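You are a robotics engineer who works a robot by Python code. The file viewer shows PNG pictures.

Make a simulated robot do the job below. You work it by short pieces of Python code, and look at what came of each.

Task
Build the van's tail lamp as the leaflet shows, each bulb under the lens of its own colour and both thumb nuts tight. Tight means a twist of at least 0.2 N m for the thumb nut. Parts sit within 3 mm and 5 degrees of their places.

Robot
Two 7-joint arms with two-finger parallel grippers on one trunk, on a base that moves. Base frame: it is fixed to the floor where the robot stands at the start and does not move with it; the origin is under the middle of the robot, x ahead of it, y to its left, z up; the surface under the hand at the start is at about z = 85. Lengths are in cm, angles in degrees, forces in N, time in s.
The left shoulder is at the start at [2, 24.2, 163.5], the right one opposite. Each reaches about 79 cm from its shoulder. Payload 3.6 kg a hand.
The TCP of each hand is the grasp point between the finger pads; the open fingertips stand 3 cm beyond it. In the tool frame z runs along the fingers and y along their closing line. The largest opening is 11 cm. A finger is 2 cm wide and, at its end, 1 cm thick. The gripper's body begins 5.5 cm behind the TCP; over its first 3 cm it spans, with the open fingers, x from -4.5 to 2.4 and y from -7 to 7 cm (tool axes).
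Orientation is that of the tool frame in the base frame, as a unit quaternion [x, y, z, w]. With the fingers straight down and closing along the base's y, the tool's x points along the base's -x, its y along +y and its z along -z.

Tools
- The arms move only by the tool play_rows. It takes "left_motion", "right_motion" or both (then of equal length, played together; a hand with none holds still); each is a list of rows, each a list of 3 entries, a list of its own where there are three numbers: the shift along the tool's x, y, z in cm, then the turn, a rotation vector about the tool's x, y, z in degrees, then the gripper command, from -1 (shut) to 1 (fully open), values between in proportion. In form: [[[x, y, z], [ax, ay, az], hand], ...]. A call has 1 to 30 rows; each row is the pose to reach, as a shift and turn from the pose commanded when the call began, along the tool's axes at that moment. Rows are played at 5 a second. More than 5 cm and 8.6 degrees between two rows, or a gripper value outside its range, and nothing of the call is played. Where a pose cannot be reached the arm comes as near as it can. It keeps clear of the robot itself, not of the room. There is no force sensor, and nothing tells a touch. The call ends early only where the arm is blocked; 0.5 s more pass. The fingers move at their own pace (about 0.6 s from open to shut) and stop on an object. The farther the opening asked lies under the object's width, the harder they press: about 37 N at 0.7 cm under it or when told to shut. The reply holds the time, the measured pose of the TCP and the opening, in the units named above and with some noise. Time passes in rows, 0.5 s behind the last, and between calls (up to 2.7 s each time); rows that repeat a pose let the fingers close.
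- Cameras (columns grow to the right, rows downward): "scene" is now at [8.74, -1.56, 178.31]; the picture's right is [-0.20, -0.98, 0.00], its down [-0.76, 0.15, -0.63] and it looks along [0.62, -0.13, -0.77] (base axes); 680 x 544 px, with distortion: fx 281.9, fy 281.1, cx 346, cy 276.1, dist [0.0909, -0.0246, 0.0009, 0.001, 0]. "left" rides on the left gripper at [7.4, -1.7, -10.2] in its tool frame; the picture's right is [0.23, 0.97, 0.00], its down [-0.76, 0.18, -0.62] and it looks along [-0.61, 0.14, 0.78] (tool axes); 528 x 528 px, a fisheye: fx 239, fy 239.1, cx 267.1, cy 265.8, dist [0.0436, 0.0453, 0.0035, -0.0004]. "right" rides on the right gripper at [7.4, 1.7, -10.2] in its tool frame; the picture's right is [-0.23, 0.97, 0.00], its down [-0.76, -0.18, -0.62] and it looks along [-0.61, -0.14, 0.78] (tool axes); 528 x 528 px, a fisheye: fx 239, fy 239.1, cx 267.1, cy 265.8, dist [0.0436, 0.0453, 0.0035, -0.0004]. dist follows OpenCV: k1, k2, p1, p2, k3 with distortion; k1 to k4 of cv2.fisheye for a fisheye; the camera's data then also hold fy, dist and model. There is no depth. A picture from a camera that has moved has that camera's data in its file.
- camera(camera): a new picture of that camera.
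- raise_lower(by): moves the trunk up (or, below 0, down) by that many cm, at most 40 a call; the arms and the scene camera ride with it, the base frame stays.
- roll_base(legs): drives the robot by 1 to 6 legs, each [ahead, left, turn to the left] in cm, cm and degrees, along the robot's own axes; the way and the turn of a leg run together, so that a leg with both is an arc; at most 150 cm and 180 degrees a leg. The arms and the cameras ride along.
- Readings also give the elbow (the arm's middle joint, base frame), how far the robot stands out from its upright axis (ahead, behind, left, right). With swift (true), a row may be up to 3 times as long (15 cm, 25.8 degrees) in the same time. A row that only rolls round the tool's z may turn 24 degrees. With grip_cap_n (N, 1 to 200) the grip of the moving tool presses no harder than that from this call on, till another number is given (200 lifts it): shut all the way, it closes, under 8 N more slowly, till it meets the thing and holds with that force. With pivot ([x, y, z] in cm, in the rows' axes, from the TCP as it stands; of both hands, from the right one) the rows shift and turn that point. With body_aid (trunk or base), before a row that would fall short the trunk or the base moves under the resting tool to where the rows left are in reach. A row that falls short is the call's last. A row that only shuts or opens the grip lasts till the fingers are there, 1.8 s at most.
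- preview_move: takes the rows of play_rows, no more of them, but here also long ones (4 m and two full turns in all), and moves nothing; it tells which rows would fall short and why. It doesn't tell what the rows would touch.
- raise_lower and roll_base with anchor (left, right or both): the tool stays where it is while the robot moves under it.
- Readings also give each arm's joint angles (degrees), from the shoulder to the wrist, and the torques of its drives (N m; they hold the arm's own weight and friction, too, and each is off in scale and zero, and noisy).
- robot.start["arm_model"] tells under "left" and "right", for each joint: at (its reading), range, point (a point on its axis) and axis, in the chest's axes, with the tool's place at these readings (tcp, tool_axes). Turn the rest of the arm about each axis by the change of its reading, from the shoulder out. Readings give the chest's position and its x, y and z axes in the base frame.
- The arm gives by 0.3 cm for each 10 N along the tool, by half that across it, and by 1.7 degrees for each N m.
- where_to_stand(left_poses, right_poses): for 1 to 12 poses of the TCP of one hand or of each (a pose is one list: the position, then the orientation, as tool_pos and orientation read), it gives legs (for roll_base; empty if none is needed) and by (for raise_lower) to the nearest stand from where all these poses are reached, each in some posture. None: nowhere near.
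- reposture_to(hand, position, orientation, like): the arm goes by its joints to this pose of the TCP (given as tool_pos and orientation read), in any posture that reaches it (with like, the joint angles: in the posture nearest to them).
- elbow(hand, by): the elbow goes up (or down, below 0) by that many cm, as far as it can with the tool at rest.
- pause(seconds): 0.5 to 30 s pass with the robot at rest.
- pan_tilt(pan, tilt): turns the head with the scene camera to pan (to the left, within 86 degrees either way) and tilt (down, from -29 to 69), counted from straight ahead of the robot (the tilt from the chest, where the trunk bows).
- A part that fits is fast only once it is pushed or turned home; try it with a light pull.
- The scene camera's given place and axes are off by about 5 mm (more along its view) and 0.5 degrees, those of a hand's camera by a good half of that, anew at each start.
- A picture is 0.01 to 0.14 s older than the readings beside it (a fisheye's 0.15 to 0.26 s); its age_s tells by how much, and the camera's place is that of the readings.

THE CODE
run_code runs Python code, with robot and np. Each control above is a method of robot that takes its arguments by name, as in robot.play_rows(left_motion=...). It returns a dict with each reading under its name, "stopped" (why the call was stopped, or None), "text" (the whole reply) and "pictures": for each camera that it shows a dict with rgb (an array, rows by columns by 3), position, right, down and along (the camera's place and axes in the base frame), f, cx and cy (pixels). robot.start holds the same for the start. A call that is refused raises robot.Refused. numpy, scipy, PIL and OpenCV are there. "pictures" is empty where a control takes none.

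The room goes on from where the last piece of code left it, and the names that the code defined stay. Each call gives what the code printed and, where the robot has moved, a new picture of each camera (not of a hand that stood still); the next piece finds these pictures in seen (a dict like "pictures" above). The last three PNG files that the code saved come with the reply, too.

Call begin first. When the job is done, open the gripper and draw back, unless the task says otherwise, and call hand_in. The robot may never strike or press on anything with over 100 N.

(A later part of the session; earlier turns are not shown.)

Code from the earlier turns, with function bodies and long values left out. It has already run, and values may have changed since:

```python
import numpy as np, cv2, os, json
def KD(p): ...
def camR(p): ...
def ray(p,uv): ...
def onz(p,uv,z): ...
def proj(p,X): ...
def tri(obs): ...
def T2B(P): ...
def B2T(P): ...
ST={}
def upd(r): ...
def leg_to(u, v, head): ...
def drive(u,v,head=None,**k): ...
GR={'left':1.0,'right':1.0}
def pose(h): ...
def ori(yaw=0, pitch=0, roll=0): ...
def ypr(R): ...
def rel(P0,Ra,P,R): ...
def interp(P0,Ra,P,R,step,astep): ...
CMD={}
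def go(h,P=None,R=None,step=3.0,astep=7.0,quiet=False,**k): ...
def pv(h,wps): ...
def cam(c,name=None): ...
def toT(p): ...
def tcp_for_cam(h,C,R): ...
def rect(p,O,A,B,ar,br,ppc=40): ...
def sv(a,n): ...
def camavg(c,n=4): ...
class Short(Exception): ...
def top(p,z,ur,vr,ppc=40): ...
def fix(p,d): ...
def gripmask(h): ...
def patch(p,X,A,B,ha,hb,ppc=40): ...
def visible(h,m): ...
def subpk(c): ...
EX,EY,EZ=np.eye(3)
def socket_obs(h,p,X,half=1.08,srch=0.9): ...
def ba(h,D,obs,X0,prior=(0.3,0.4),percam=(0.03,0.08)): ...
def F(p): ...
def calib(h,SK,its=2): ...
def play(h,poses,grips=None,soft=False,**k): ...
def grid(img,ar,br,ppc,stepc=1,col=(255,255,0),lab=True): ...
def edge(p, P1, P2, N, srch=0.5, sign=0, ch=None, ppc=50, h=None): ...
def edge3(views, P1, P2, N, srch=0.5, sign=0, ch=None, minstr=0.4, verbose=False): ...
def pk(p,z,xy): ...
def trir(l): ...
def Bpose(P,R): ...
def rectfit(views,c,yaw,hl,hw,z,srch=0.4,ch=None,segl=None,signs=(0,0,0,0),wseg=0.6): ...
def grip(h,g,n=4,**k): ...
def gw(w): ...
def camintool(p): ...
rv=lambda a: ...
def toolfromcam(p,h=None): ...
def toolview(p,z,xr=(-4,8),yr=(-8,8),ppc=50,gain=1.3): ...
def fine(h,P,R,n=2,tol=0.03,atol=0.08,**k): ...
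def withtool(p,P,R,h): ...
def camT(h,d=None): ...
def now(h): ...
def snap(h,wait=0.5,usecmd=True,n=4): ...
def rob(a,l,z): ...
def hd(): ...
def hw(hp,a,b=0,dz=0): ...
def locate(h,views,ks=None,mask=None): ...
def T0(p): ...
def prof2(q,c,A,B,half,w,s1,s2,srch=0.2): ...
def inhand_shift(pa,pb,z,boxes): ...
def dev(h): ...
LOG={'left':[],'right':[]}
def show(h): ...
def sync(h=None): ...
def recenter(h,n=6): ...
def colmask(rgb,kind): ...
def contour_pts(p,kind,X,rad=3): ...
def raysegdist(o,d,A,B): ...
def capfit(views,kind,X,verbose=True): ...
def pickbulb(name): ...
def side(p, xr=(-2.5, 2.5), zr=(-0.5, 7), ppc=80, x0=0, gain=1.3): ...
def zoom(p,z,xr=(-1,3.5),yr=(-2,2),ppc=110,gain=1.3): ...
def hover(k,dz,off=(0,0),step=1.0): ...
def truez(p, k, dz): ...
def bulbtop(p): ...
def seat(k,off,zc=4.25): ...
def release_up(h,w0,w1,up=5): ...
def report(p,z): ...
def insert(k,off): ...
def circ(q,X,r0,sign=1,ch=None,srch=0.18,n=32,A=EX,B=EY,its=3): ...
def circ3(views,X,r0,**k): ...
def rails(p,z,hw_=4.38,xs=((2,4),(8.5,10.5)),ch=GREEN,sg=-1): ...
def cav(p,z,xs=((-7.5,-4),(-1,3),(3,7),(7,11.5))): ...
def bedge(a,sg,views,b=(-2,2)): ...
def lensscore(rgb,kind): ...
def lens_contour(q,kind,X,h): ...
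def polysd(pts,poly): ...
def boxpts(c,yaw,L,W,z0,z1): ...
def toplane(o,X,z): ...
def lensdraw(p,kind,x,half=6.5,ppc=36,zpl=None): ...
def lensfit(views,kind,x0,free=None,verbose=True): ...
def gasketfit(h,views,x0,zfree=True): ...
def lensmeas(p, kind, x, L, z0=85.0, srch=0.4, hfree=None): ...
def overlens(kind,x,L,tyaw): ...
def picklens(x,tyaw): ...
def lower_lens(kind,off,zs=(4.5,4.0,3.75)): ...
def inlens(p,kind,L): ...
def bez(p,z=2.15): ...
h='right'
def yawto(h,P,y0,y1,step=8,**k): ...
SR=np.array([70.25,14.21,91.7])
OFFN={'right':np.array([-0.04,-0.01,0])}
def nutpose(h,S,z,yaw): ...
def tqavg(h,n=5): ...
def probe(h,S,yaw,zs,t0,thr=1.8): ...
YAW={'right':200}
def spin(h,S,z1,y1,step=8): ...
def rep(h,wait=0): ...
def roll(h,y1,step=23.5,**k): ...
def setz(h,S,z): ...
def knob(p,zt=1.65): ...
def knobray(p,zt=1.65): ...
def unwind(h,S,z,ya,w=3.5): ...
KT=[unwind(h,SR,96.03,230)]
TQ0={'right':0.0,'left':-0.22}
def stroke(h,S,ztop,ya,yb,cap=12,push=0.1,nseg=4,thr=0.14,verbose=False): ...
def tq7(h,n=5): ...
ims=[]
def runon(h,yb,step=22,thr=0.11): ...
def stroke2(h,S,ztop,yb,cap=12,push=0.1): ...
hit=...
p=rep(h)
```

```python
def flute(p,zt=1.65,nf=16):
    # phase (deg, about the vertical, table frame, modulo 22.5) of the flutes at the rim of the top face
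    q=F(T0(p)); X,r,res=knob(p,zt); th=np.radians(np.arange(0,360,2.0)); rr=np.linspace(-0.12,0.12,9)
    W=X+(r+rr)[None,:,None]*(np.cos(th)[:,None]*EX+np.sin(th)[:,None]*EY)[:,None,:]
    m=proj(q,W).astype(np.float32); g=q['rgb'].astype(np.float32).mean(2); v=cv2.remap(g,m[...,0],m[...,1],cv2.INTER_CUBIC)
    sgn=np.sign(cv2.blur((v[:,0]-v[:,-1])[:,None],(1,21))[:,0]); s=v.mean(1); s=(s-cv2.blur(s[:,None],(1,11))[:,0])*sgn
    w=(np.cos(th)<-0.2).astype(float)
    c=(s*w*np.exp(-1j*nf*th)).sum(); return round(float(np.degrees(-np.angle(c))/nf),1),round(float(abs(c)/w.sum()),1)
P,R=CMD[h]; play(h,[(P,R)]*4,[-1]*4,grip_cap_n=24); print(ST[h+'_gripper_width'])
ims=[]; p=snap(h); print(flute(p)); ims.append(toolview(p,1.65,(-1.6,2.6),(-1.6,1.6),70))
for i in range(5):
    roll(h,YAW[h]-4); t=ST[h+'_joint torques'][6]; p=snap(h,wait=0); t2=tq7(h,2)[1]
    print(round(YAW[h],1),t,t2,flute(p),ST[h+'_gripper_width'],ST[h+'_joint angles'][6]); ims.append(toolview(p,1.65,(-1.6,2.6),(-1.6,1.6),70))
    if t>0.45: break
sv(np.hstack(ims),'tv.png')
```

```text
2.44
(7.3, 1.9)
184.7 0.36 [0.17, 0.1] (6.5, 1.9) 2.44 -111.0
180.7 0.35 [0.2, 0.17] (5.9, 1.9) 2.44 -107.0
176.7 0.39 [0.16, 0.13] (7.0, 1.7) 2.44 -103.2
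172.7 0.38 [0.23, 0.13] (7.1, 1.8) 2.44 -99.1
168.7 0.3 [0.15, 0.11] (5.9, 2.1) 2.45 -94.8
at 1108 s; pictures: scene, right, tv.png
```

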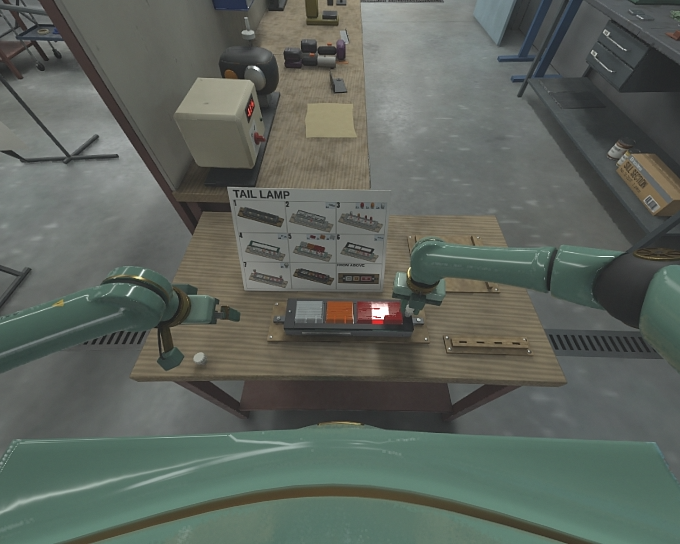

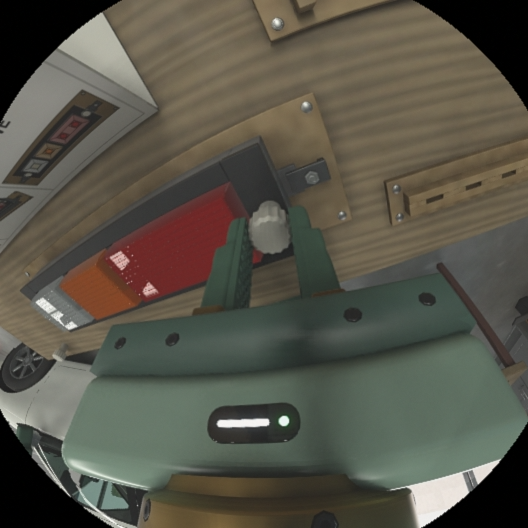

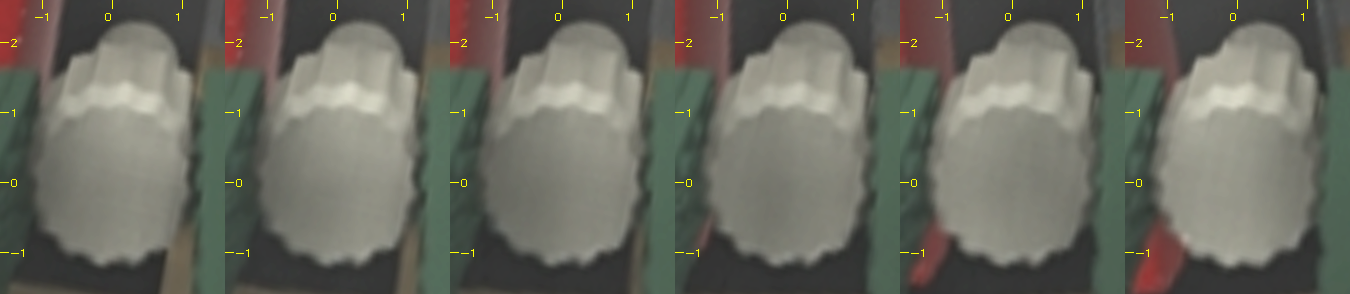

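```python
P,R=CMD[h]; play(h,[(P,R)]*3,[gw(3.5)]*3); print(ST[h+'_gripper_width'])
roll(h,215); roll(h,195); roll(h,188.7)
p=snap(h); print(flute(p)); ims=[toolview(p,1.65,(-1.6,2.6),(-1.6,1.6),70)]
for i in range(6):
    roll(h,YAW[h]-4); t=ST[h+'_joint torques'][6]; p=snap(h,wait=0); t2=tq7(h,2)[1]
    print(round(YAW[h],1),t,t2,flute(p),ST[h+'_gripper_width'],ST[h+'_joint angles'][6]); ims.append(toolview(p,1.65,(-1.6,2.6),(-1.6,1.6),70))
sv(np.hstack(ims[:6]),'tv.png')
```

```text
3.45
(4.1, 1.9)
184.7 0.0 [-0.06, -0.01] (-0.4, 1.7) 3.45 -110.8
180.7 -0.04 [-0.03, -0.02] (-2.5, 1.3) 3.45 -107.1
176.7 -0.05 [-0.03, -0.01] (-5.8, 2.5) 3.45 -103.0
172.7 0.04 [-0.05, -0.01] (-11.0, 2.1) 3.45 -98.9
168.7 0.02 [-0.04, -0.03] (9.6, 1.8) 3.45 -95.1
164.7 0.04 [-0.06, -0.02] (5.0, 1.7) 3.45 -91.1
at 1122 s; pictures: scene, right, tv.png
```

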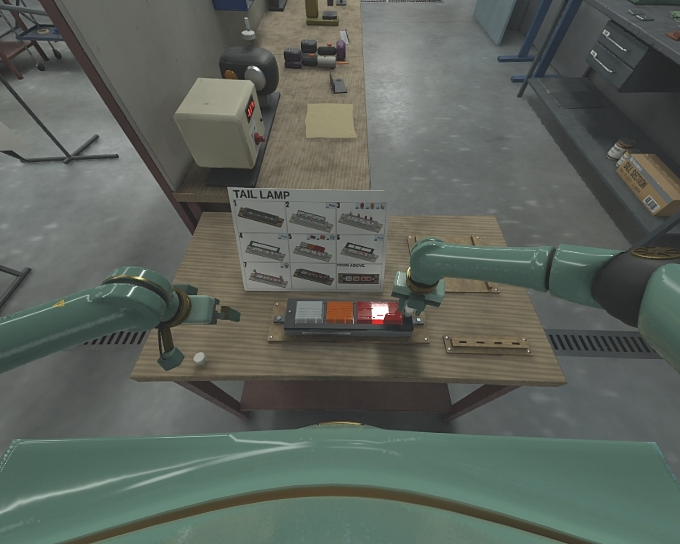

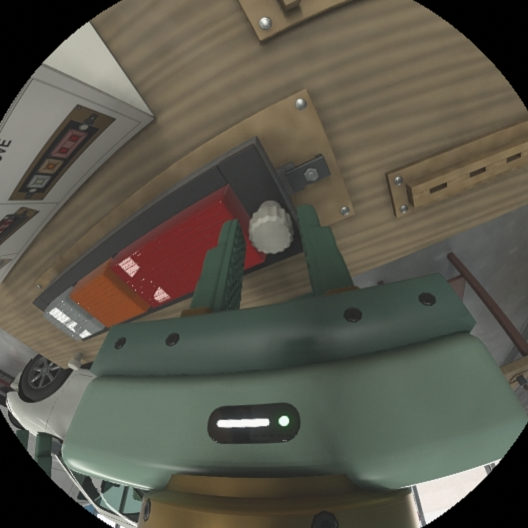

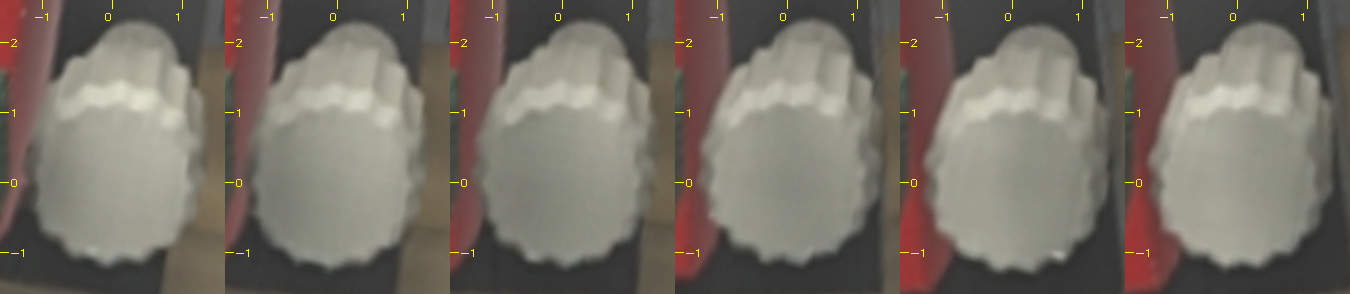

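```python
setz(h,SR,97.0); go(h,(SR[0],SR[1],102),CMD[h][1],step=1.5,quiet=True); roll(h,90); GR[h]=1.0
pv(h,[((76,13,101),ori(90,25)),((76,13,98),ori(90,52)),((73.5,13,93.8),ori(90,52))])
show(h)
```

```text
every row is in reach
right P [ 70.24  14.32 102.05] ypr [89.82 -0.04 -0.12] w 3.45 q [70.1, 31.6, -103.7, 85.0, 94.7, -76.6, -9.2] elb [ 91.  -1. 134.]
at 1125 s; pictures: scene, right
```

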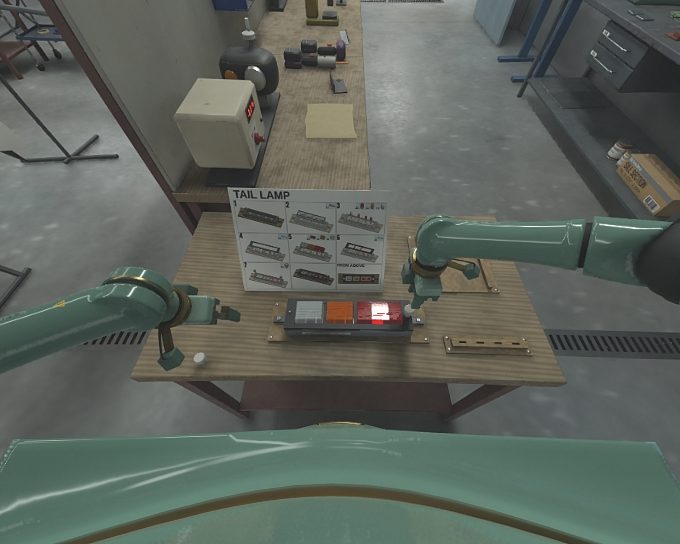

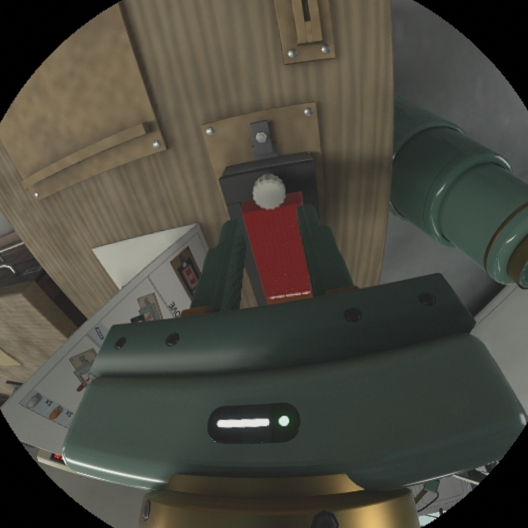

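```python
go(h,(76,14.2,101),ori(90,25),quiet=True); go(h,(77,14.2,98),ori(90,52),quiet=True); go(h,(75,14.2,94.2),ori(90,52),step=1.5)
p=snap(h,n=8); q=F(p); print(q['position'])
im=rect(q,[70.25,0,0],EY,EZ,(11.2,17.2),(88.5,95),130); sv(grid(im*1.4,(11.2,17.2),(88.5,95),130,0.5),'sd.png'); sideR=p
```

```text
right P [75.01 14.24 94.21] ypr [89.71 52.01 -0.36] w 11.0 q [38.3, 30.6, -61.4, 41.2, 142.3, -76.2, -92.5] elb [ 91.  -9. 123.]
[87.44 12.81 94.68]
at 1129 s; pictures: scene, right, sd.png
```

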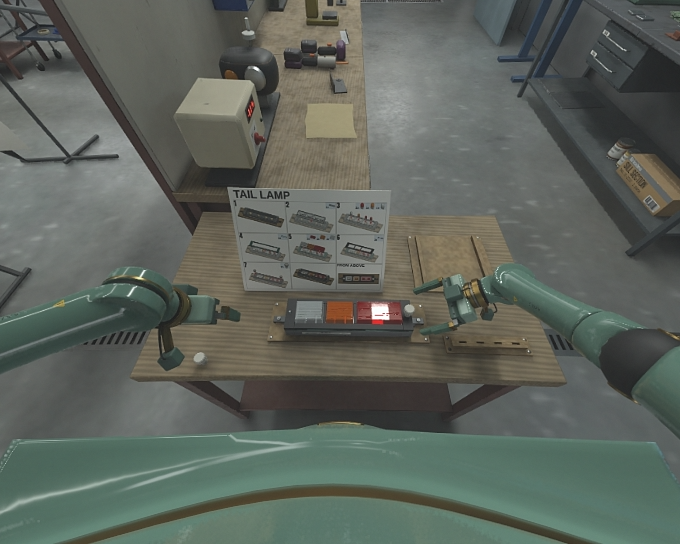

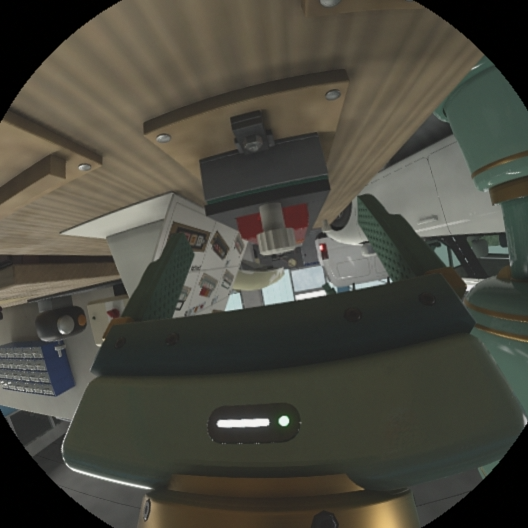

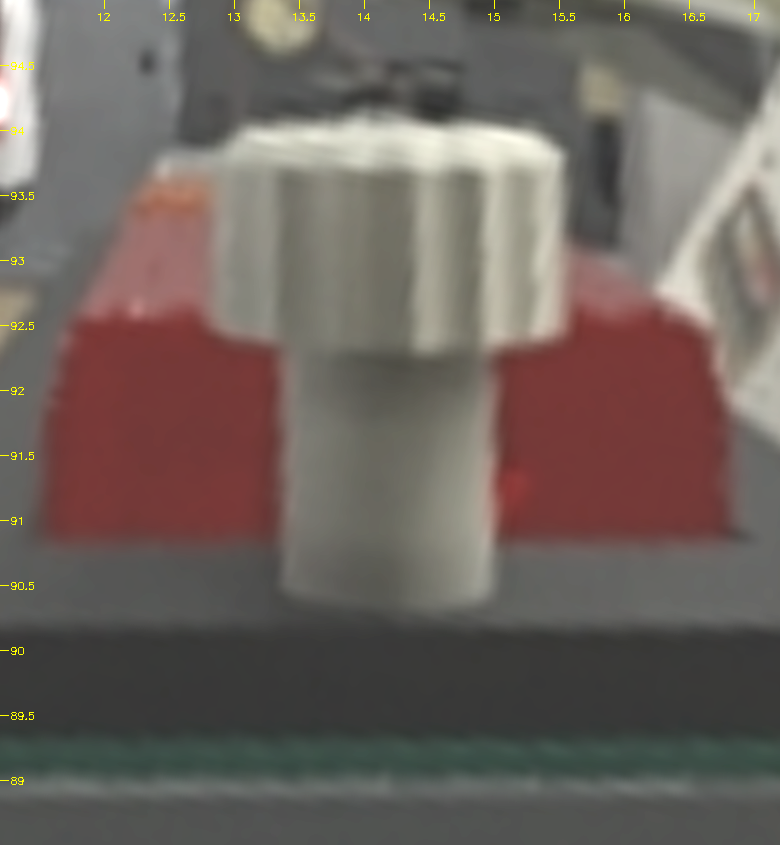

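```python
go(h,(77,14.2,98),ori(90,52),step=1.5,quiet=True); go(h,(76,14.2,101),ori(90,25),quiet=True); GR[h]=gw(4.5); go(h,(SR[0],SR[1],101),ori(90,0),quiet=True); YAW[h]=90
roll(h,180); setz(h,SR,97.6); p=snap(h); print(knob(p,97.6-94.07),p['w'])
go(h,*nutpose(h,SR,95.7,180),step=0.7); p=snap(h); print(knob(p),flute(p),p['w'])
sv(toolview(p,1.65,(-2,2.8),(-2.8,2.8),100),'tv.png')
```

```text
(array([-0.05, -0.01,  3.53]), np.float64(1.180311845557105), np.float64(0.032132011437218805)) 4.55
right P [70.17 14.12 95.62] ypr [179.99   0.22   0.08] w 4.55 q [56.6, 27.7, -92.6, 73.7, 85.9, -76.5, -106.2] elb [ 89.  -3. 128.]
(array([-0.07,  0.01,  1.65]), np.float64(1.1388243424376627), np.float64(0.016632523844237863)) (-4.6, 1.9) 4.55
at 1136 s; pictures: scene, right, tv.png
```

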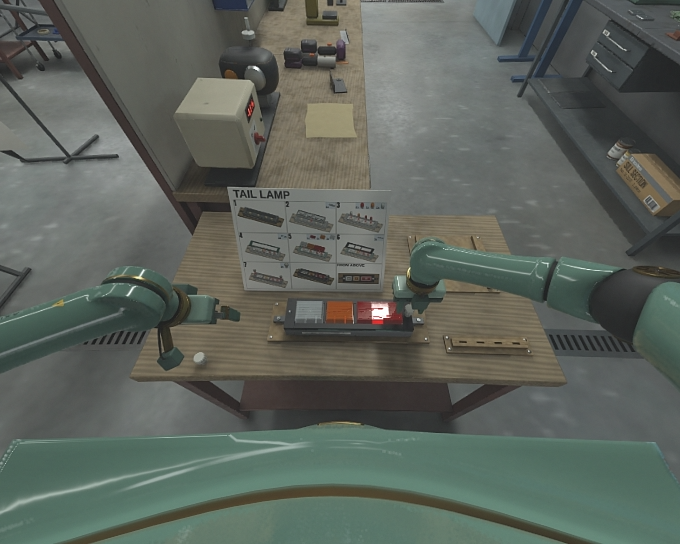

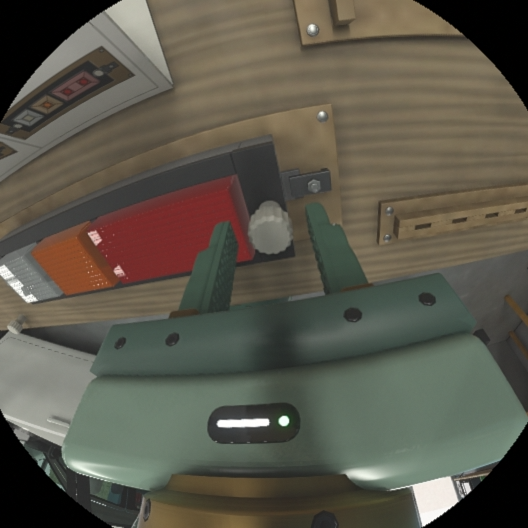

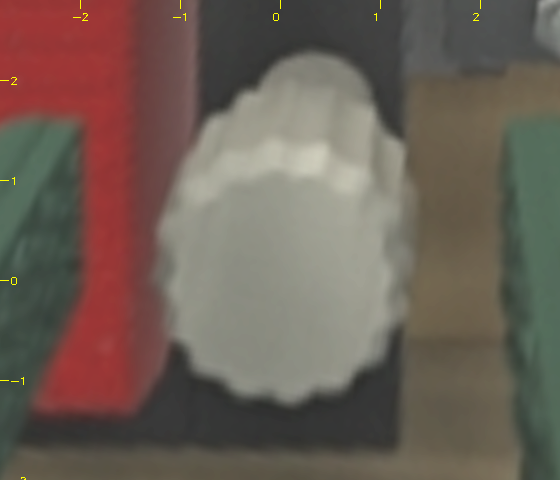

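```python
def tighten(h,cap=32,nmax=10,lim=0.5,dy=4,sgn=1):
    P,R=CMD[h]; play(h,[(P,R)]*3,[gw(3.1)]*3,grip_cap_n=cap); play(h,[(P,R)]*4,[-1]*4)
    p=snap(h); print('start',flute(p),p['w'],ST[h+'_joint torques'][6]-TQ0[h]); ims=[toolview(p,1.65,(-1.6,2.6),(-1.6,1.6),60)]
    for i in range(nmax):
        roll(h,YAW[h]-dy); t=sgn*(ST[h+'_joint torques'][6]-TQ0[h]); p=snap(h,wait=0); t2=np.round(sgn*(np.array(tq7(h,2)[1])-TQ0[h]),2)
        print(round(YAW[h],1),round(t,2),t2,flute(p),ST[h+'_gripper_width'],ST[h+'_joint angles'][6]); ims.append(toolview(p,1.65,(-1.6,2.6),(-1.6,1.6),60))
        if t>lim: break
    sv(np.hstack(ims[-7:]),'tv.png')
roll(h,191); tighten(h,32,8,0.5)
print(tq7(h,8))
```

```text
start (7.1, 2.9) 2.48 -0.04
187 0.37 [0.22 0.13] (6.5, 2.1) 2.48 -113.1
183 0.39 [0.21 0.12] (5.9, 3.3) 2.45 -109.1
179 0.32 [0.17 0.16] (3.5, 2.0) 2.44 -105.6
175 0.34 [0.1  0.09] (-2.2, 1.0) 2.43 -101.4
171 0.27 [0.18 0.14] (-4.8, 2.1) 2.44 -97.4
167 0.38 [0.19 0.14] (-6.1, 2.9) 2.41 -93.5
163 0.38 [0.22 0.12] (-8.4, 3.3) 2.41 -89.5
159 0.42 [0.22 0.15] (-8.4, 3.3) 2.41 -85.6
(0.09375, [0.09, 0.13, 0.05, 0.1, 0.1, 0.11, 0.09, 0.08])
at 1156 s; pictures: scene, right, tv.png
```

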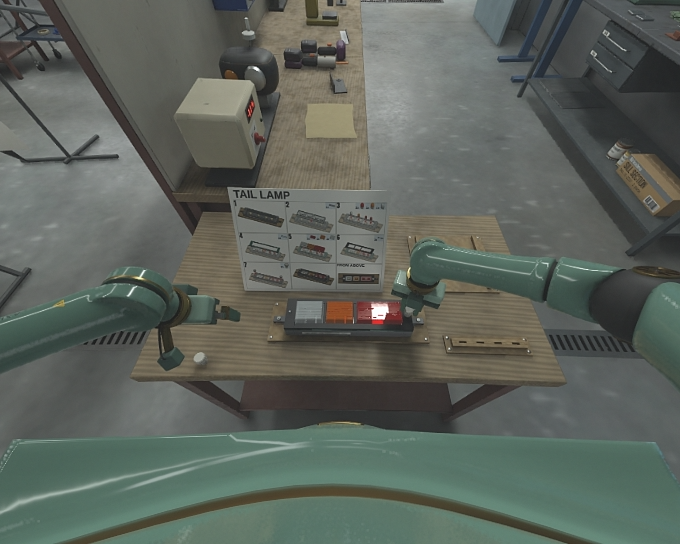

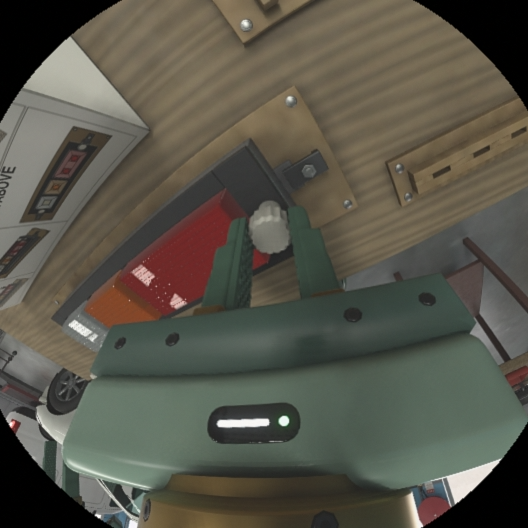

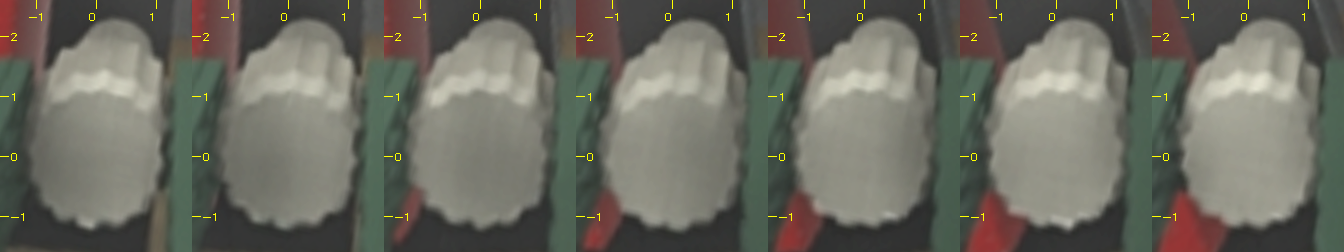

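```python
p=snap(h); print(flute(p))
for i in range(3):
    roll(h,YAW[h]-8,step=0.4); t=ST[h+'_joint torques'][6]; p=snap(h,wait=0); t2=tq7(h,2)[1]
    print(round(YAW[h],1),t,t2,flute(p),ST[h+'_gripper_width'],ST[h+'_joint angles'][6])
```

```text
(-8.4, 2.9)
151 0.44 [0.19, 0.13] (-9.7, 3.0) 2.4 -77.5
143 0.52 [0.49, 0.39] (4.4, 1.7) 2.44 -70.4
135 0.38 [0.31, 0.29] (-4.9, 1.1) 2.46 -61.9
at 1173 s; pictures: scene, right
```

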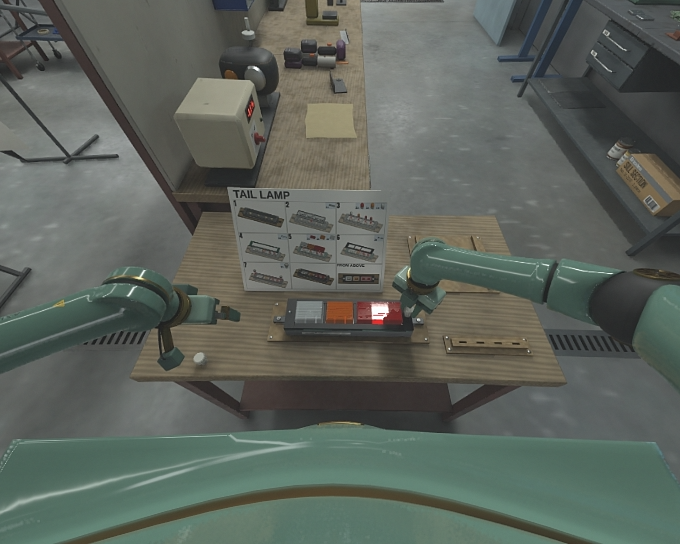

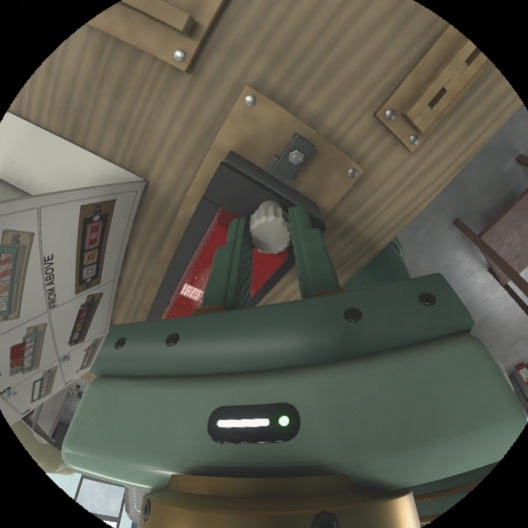

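```python
P,R=CMD[h]; play(h,[(P,R)]*4,[gw(2.9),gw(3.4),gw(4.0),gw(4.0)]); p=snap(h); print(flute(p),p['w'])
go(h,P+[0,0,2.5],R,step=0.8,quiet=True); go(h,P+[0,0,9],R,step=2,quiet=True); roll(h,0); GR[h]=1.0
go(h,(84,10,108),ori(0,0))
h='left'
pv(h,[((30,14,104),ori(0,0)),((36.95,22,99),ori(0,0))])
pv(h,[((30,14,104),ori(0,0)),((38.65,14.6,96),ori(0,0)),((38.65,14.6,96),ori(-90,0)),((38.65,14.6,96),ori(-179,0))])
pv(h,[((17,3,100),ori(0,0)),((17,3,90),ori(0,0))])
```

```text
(-4.3, 2.4) 4.02
right P [ 84.13   9.96 108.19] ypr [-0.19  0.15  0.05] w 10.93 q [68.5, 59.0, -93.7, 103.6, 96.9, -83.9, 72.1] elb [102. -10. 137.]
every row is in reach
every row is in reach
every row is in reach
at 1181 s; pictures: scene, right
```

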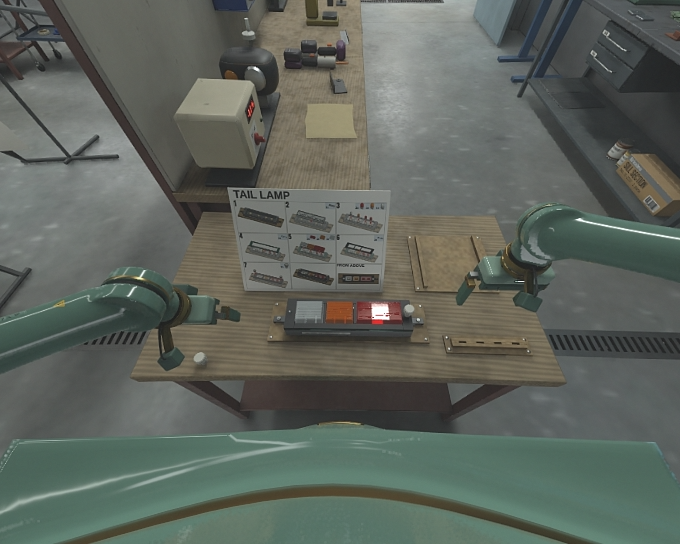

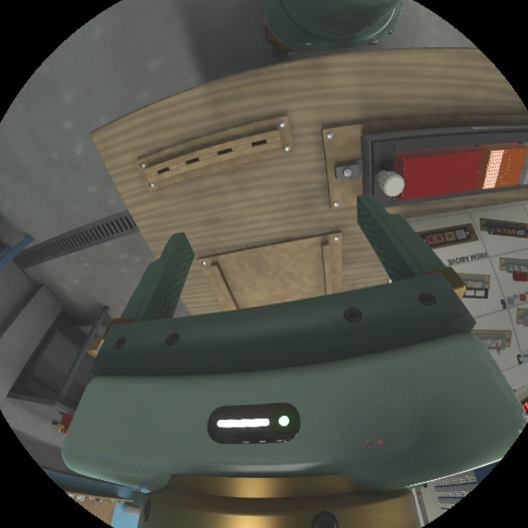

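```python
h='left'
go(h,(17,8,100),ori(0,0),quiet=True); LOG[h]=[]; recenter(h,8)
go(h,(15.3,10.4,95),ori(0,0)); pa=snap(h)
go(h,(17,3,95),ori(0,0)); pb=snap(h)
sv(np.hstack([grid(top(F(p),88.5,(13,21),(-1,7),70)*1.2,(13,21),(-1,7),70) for p in (pa,pb)]),'tp.png')
```

```text
recenter left 8 [0.14 0.02 0.07] [ 0.12 -0.09 -0.01]
left P [15.1  10.38 94.91] ypr [-0.06 -0.01  0.1 ] w 11.01 q [32.4, 49.9, -59.2, 78.9, 81.1, -79.2, 48.0] elb [  6. -14. 127.]
left P [16.93  2.98 94.96] ypr [0.01 0.17 0.06] w 11.01 q [23.8, 58.2, -60.7, 96.3, 74.7, -75.6, 59.1] elb [  3. -18. 128.]
at 1190 s; pictures: scene, left, tp.png
```

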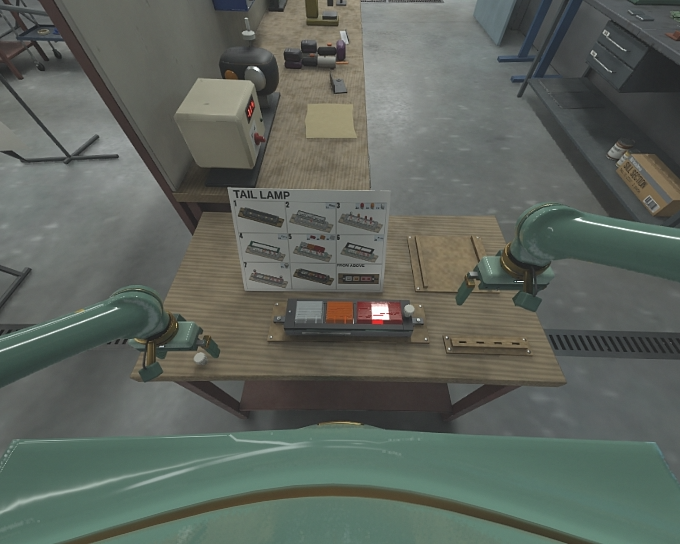

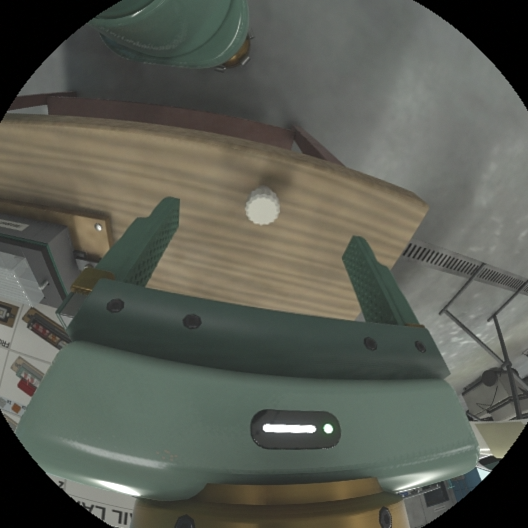

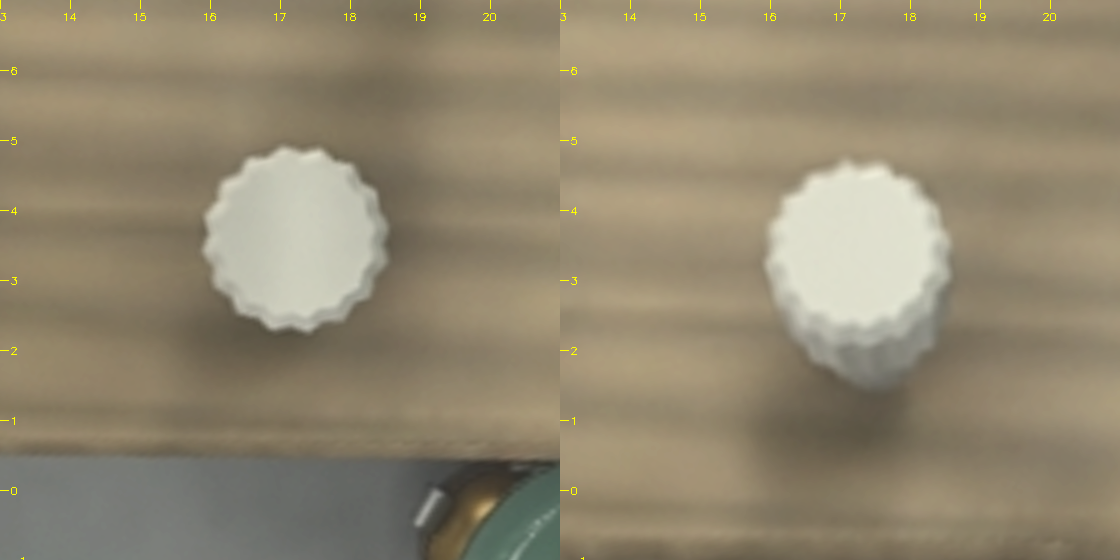

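```python
print(circ(F(pa),[17.22,3.58,88.3],1.27,sign=-1,srch=0.15), circ(F(pb),[17.22,3.55,88.5],1.13,sign=-1,srch=0.12))
NL=np.array([17.22,3.58,88.5]); OFFN['left']=np.zeros(3); YAW['left']=0
go(h,(NL[0],NL[1],94),ori(0,0),quiet=True); grip(h,gw(4.5),8,grip_cap_n=25)
go(h,(NL[0],NL[1],91.6),ori(0,0),step=1.2,quiet=True); go(h,(NL[0],NL[1],90.15),ori(0,0),step=0.5)
p=snap(h); print(p['w'],knob(p),flute(p)); dev(h)
sv(toolview(p,1.65,(-2.5,3),(-3.5,3.5),100),'tv.png')
```

```text
(array([17.22,  3.59, 88.3 ]), np.float64(1.3038743894194882), np.float64(0.020280433333644723)) (array([17.24,  3.52, 88.5 ]), np.float64(1.1570870215909477), np.float64(0.031182530696896048))
grip left -0.18181818181818177 w 4.5
left P [17.23  3.39 90.23] ypr [-0.02 -0.17  0.15] w 4.5 q [22.8, 51.4, -61.5, 85.2, 71.2, -70.4, 53.3] elb [  6. -18. 125.]
4.5 (array([-0.04,  0.06,  1.65]), np.float64(1.132815613982789), np.float64(0.01720856240256877)) (-9.1, 1.4)
  dev [ 0.01 -0.18  0.12] [-0.09 -0.17 -0.01] tq [8.48, 8.39, 5.12, 2.28, 0.08, 0.04, -0.25]
at 1197 s; pictures: scene, left, tv.png
```

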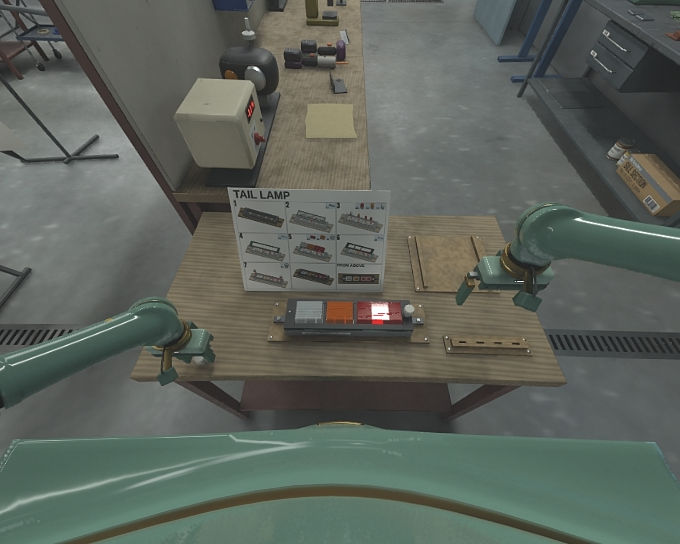

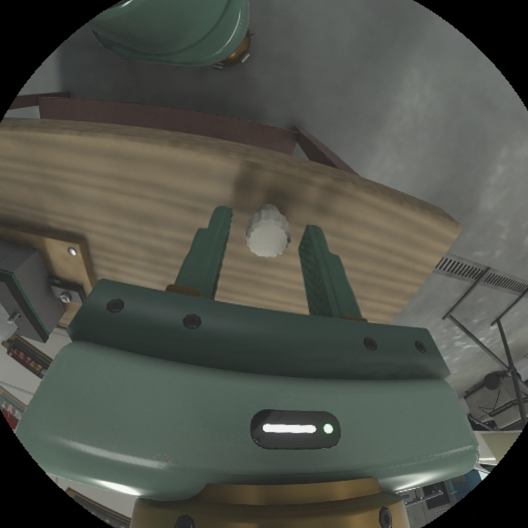

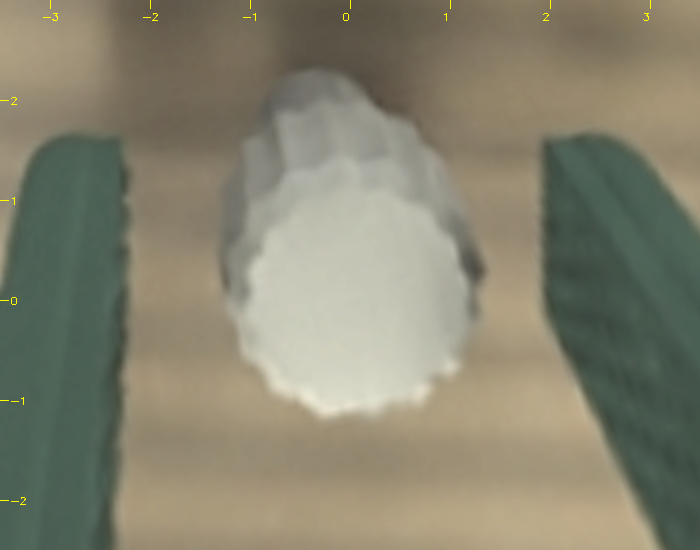

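```python
P,R=CMD[h]; go(h,P+R@np.array([-0.02,0.05,0]),R,quiet=True)
P,R=CMD[h]; ws=[3.8,3.4,3.0,3.0,3.0]
play(h,[(P,R)]*len(ws),[gw(w) for w in ws]); print(ST[h+'_gripper_width'])
grip(h,-1,7,grip_cap_n=25); dev(h)
p0=snap(h)
go(h,P+[0,0,1.0],R,step=0.35,quiet=True); go(h,P+[0,0,10],R,step=1.5)
p=snap(h); print(p['w'])
sv(np.hstack([toolview(pp,1.65,(-2.5,3),(-2.5,2.5),100) for pp in (p0,p)]),'tv.png')
for pp in (p0,p): print(knob(pp),flute(pp))
assert 2.2<p['w']<2.7
SL=np.array([38.65,14.6,91.7])
go(h,(SL[0],SL[1],100.2),ori(0,0),quiet=True); go(h,(SL[0],SL[1],99.8),ori(0,0))
print(ST["left joints allow a turn about the tool's z of"])
p=snap(h); sv(grid(top(F(p),91.7,(36.5,41),(12.5,17),120)*1.5,(36.5,41),(12.5,17),120,0.5),'tp.png'); lviews=[p]
```

```text
3.01
grip left -1 w 2.4
  dev [-0.07 -0.01 -0.02] [-0.23 -0.15 -0.02] tq [8.28, 7.58, 4.9, 1.94, 0.05, 0.15, -0.21]
left P [ 17.19   3.53 100.19] ypr [ 0.04 -0.08 -0.02] w 2.4 q [27.2, 62.7, -59.2, 104.6, 81.1, -83.4, 64.1] elb [  2. -19. 131.]
2.4
(array([-0.01,  0.01,  1.65]), np.float64(1.1321456601251525), np.float64(0.016013630511757034)) (-7.4, 1.8)
(array([-0.01,  0.01,  1.65]), np.float64(1.135415095593715), np.float64(0.020537029253514257)) (-6.3, 2.7)
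left P [38.59 14.59 99.63] ypr [ 0.   -0.04 -0.02] w 2.4 q [44.2, 23.2, -66.0, 79.1, 79.8, -101.0, 80.3] elb [ 19.  -6. 124.]
[250.0, -90.0]
at 1208 s; pictures: scene, left, tv.png, tp.png
```

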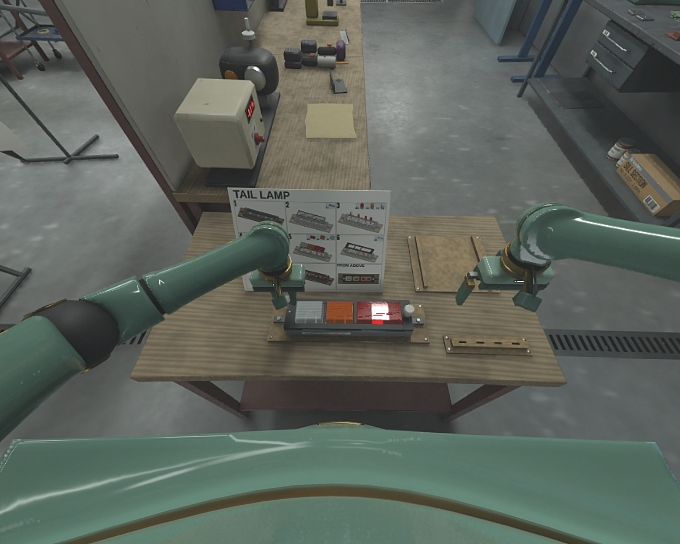

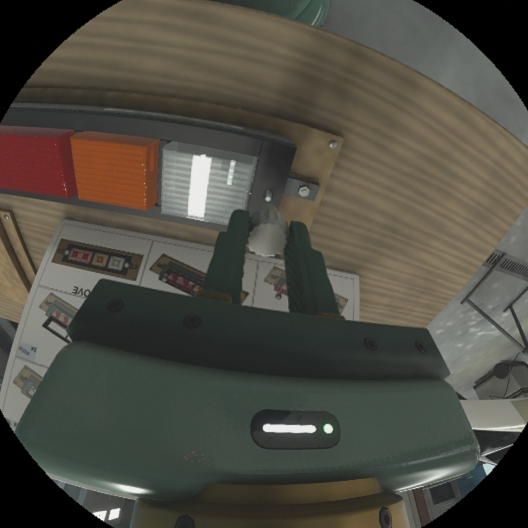

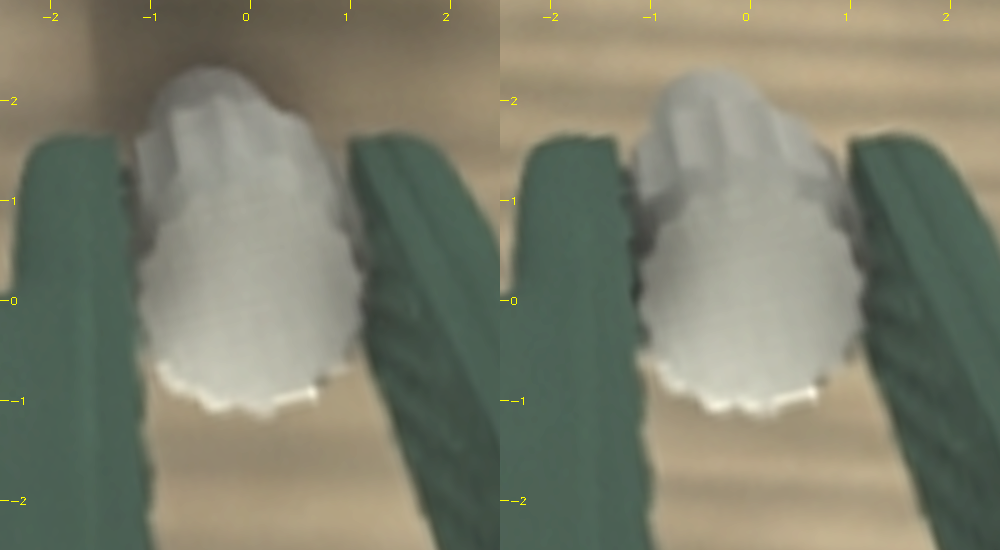

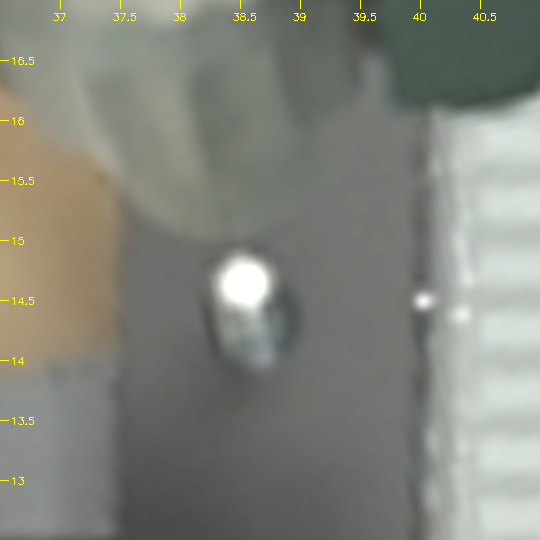

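```python
for y in (-90,-160,75):
    roll(h,y); lviews.append(snap(h)); dev(h); print(ST[h+'_joint angles'])
sv(np.hstack([grid(top(F(p),91.7,(37,40),(13.1,16.1),120)*1.5,(37,40),(13.1,16.1),120,0.5) for p in lviews]),'tp.png')
print(tq7(h,5))
```

```text
dev [-0.08 -0.04 -0.14] [-0.16  0.15  0.23] tq [13.64, 0.77, 5.86, 2.68, 0.06, 0.04, -0.19]
[47.3, 24.2, -71.2, 78.7, 81.8, -97.6, -8.9]
  dev [-0.02 -0.03 -0.15] [-0.19 -0.09  0.08] tq [13.79, 0.96, 5.77, 2.46, 0.05, 0.04, -0.22]
[49.3, 24.9, -74.4, 78.9, 83.0, -95.2, -78.9]
  dev [ 0.08  0.03 -0.19] [-0.26  0.25 -0.03] tq [13.64, 0.48, 5.18, 3.2, 0.09, 0.12, -0.26]
[41.7, 21.9, -61.5, 78.9, 78.2, -104.3, 154.7]
(-0.22999999999999998, [-0.2, -0.24, -0.25, -0.22, -0.24])
at 1217 s; pictures: scene, left, tp.png
```

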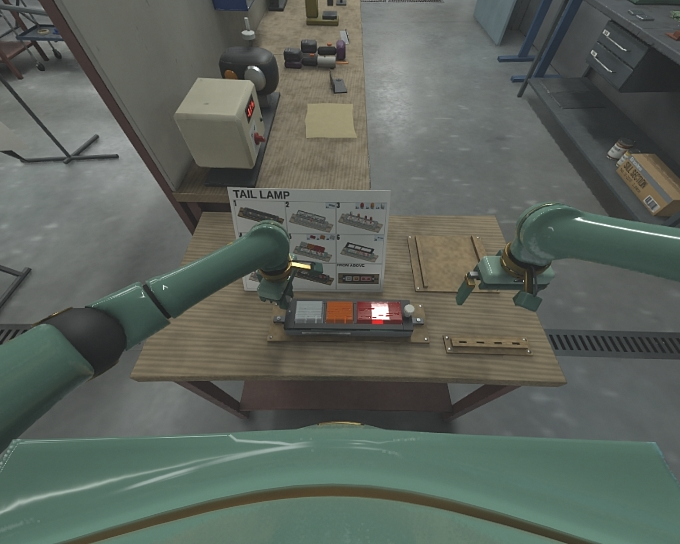

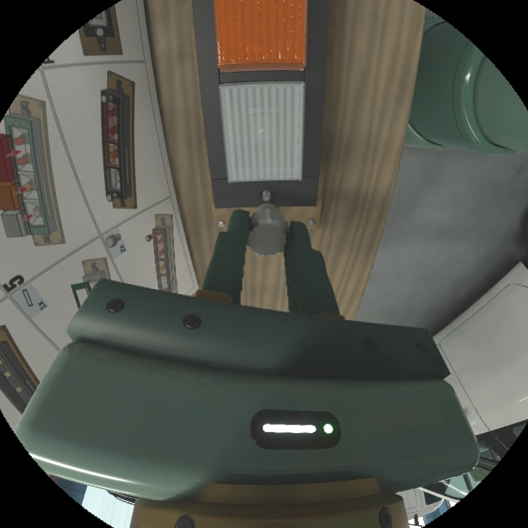

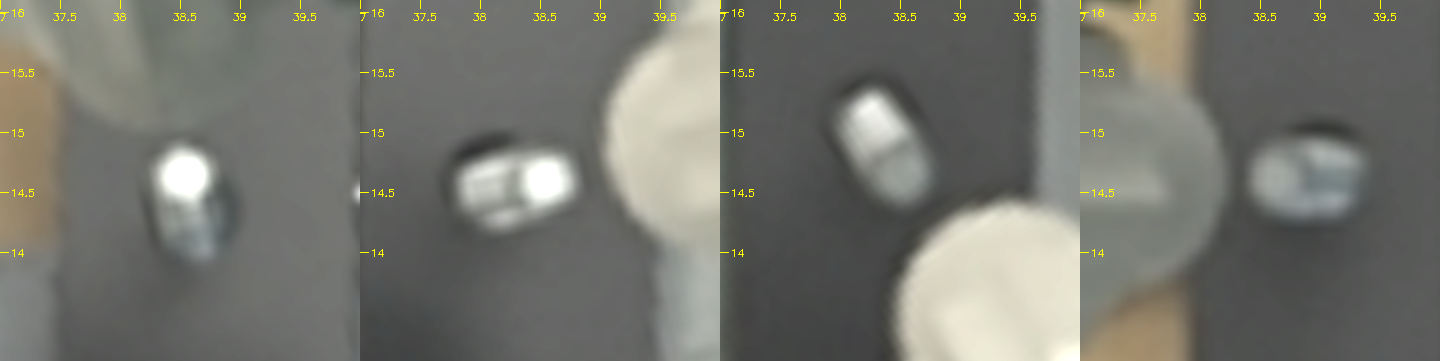

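```python
SL=np.array([38.60,14.62,91.7]); TQ0['left']=-0.23
go(h,*nutpose(h,SL,97.7,75),step=0.8,quiet=True); go(h,*nutpose(h,SL,97.5,75),quiet=True)
t0=ST[h+'_joint torques'][0]; print(t0)
dl=probe(h,SL,75,[97.3,97.1,96.9,96.75,96.6,96.45,96.3,96.15,96.0,95.85],t0,thr=1.9)
sv(np.hstack([toolview(p,5.15,(-2,2.5),(-2,2),60) for p in dl[::2]+dl[-1:]]),'tv.png')
```

```text
12.96
97.3 -0.16 -0.02 [12.75, 0.34, 4.9, 3.68, 0.02, 0.17, -0.21] 2.4 [0.05 0.   1.65]
97.1 -0.08 -0.14 [14.01, -0.26, 5.07, 3.48, 0.04, 0.16, -0.26] 2.4 [0.05 0.   1.65]
96.9 -0.14 -0.04 [12.59, 0.56, 4.82, 3.58, 0.0, 0.13, -0.18] 2.4 [0.05 0.   1.65]
96.75 -0.06 -0.14 [13.01, -0.14, 4.8, 3.47, 0.01, 0.13, -0.26] 2.4 [0.05 0.   1.65]
96.6 -0.14 -0.03 [13.69, -0.35, 4.95, 3.22, 0.12, 0.19, -0.22] 2.4 [0.05 0.01 1.65]
96.45 -0.16 -0.04 [13.16, 0.57, 4.5, 3.63, 0.08, 0.1, -0.2] 2.4 [0.06 0.   1.65]
96.3 -0.03 -0.1 [13.15, -0.33, 4.61, 3.93, 0.1, 0.16, -0.17] 2.4 [ 0.05 -0.    1.65]
96.15 -0.06 -0.05 [13.7, -0.99, 4.43, 3.21, 0.21, 0.2, -0.14] 2.41 [0.05 0.   1.65]
96.0 0.08 0.09 [11.01, -0.07, 4.12, 3.21, 0.3, 0.41, -0.26] 2.4 [0.04 0.01 1.65]
at 1223 s; pictures: scene, left, tv.png
```

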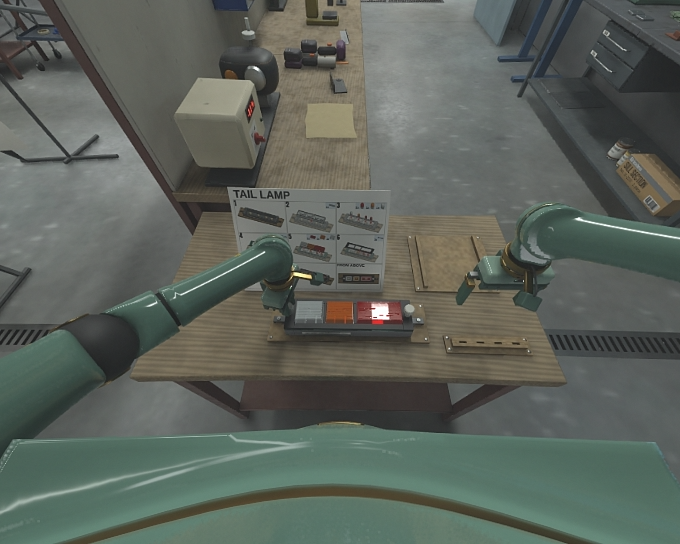

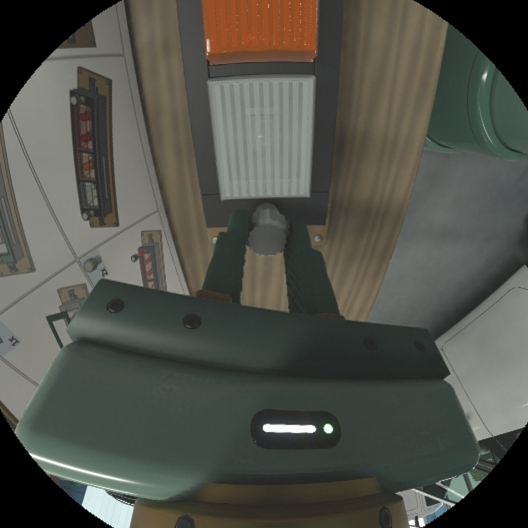

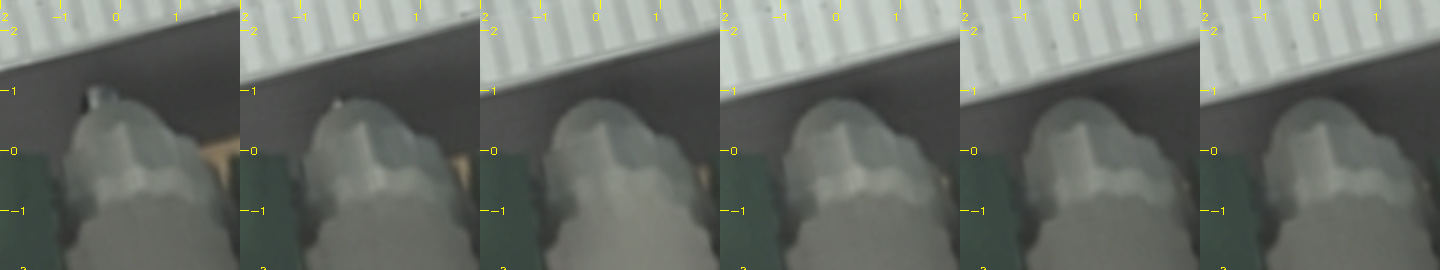

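```python
SL=np.array([38.57,14.62,91.7])
setz(h,SL,95.92)
for y in range(45,-226,-45):
    spin(h,SL,95.92,y); rep(h)
    if abs(ST[h+'_joint torques'][6]-TQ0[h])>0.25: break
KL=[unwind(h,SL,96.05,75)]
```

```text
yaw 45 z 95.92 dP [-0.03  0.01  0.1 ] dyaw 0.04 -0.10 tq [11.26, -0.37, 3.54, 2.1, 0.36, 0.17, -0.27] q7 119.3 w 2.4
yaw 0 z 95.92 dP [ 0.02 -0.03  0.1 ] dyaw 0.00 0.05 tq [11.19, -0.9, 3.77, 2.2, 0.32, 0.21, -0.24] q7 75.0 w 2.4
yaw -45 z 95.92 dP [ 0.03 -0.06  0.13] dyaw 0.31 0.38 tq [12.1, 0.52, 4.56, 2.49, 0.33, 0.16, -0.28] q7 31.0 w 2.4
yaw -90 z 95.92 dP [-0.01 -0.1   0.09] dyaw 0.31 0.30 tq [12.55, -0.28, 4.26, 2.22, 0.38, 0.25, -0.26] q7 -13.8 w 2.4
yaw -135 z 95.92 dP [-0.01 -0.06  0.12] dyaw 0.06 -0.00 tq [13.22, -0.5, 4.87, 1.95, 0.14, 0.39, -0.26] q7 -58.9 w 2.4
yaw -180 z 95.92 dP [-0.1  -0.08  0.05] dyaw 0.23 0.05 tq [12.12, -0.12, 4.46, 2.3, 0.27, 0.35, -0.26] q7 -103.4 w 2.4
yaw -225 z 95.92 dP [-0.07 -0.05  0.12] dyaw 0.01 -0.09 tq [13.48, -0.53, 5.21, 1.94, 0.2, 0.44, -0.27] q7 -148.7 w 2.4
   knob [ 0.04 -0.02] 1.122 0.013 w 3.5
   knob [ 0.04 -0.01] 1.109 0.021 w 3.5
   knob [-0.01  0.  ] 1.131 0.036 w 3.5
top [38.56 14.62 94.35] ([0.31, 0.15, 0.31],)
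at 1241 s; pictures: scene, left, tv.png
```

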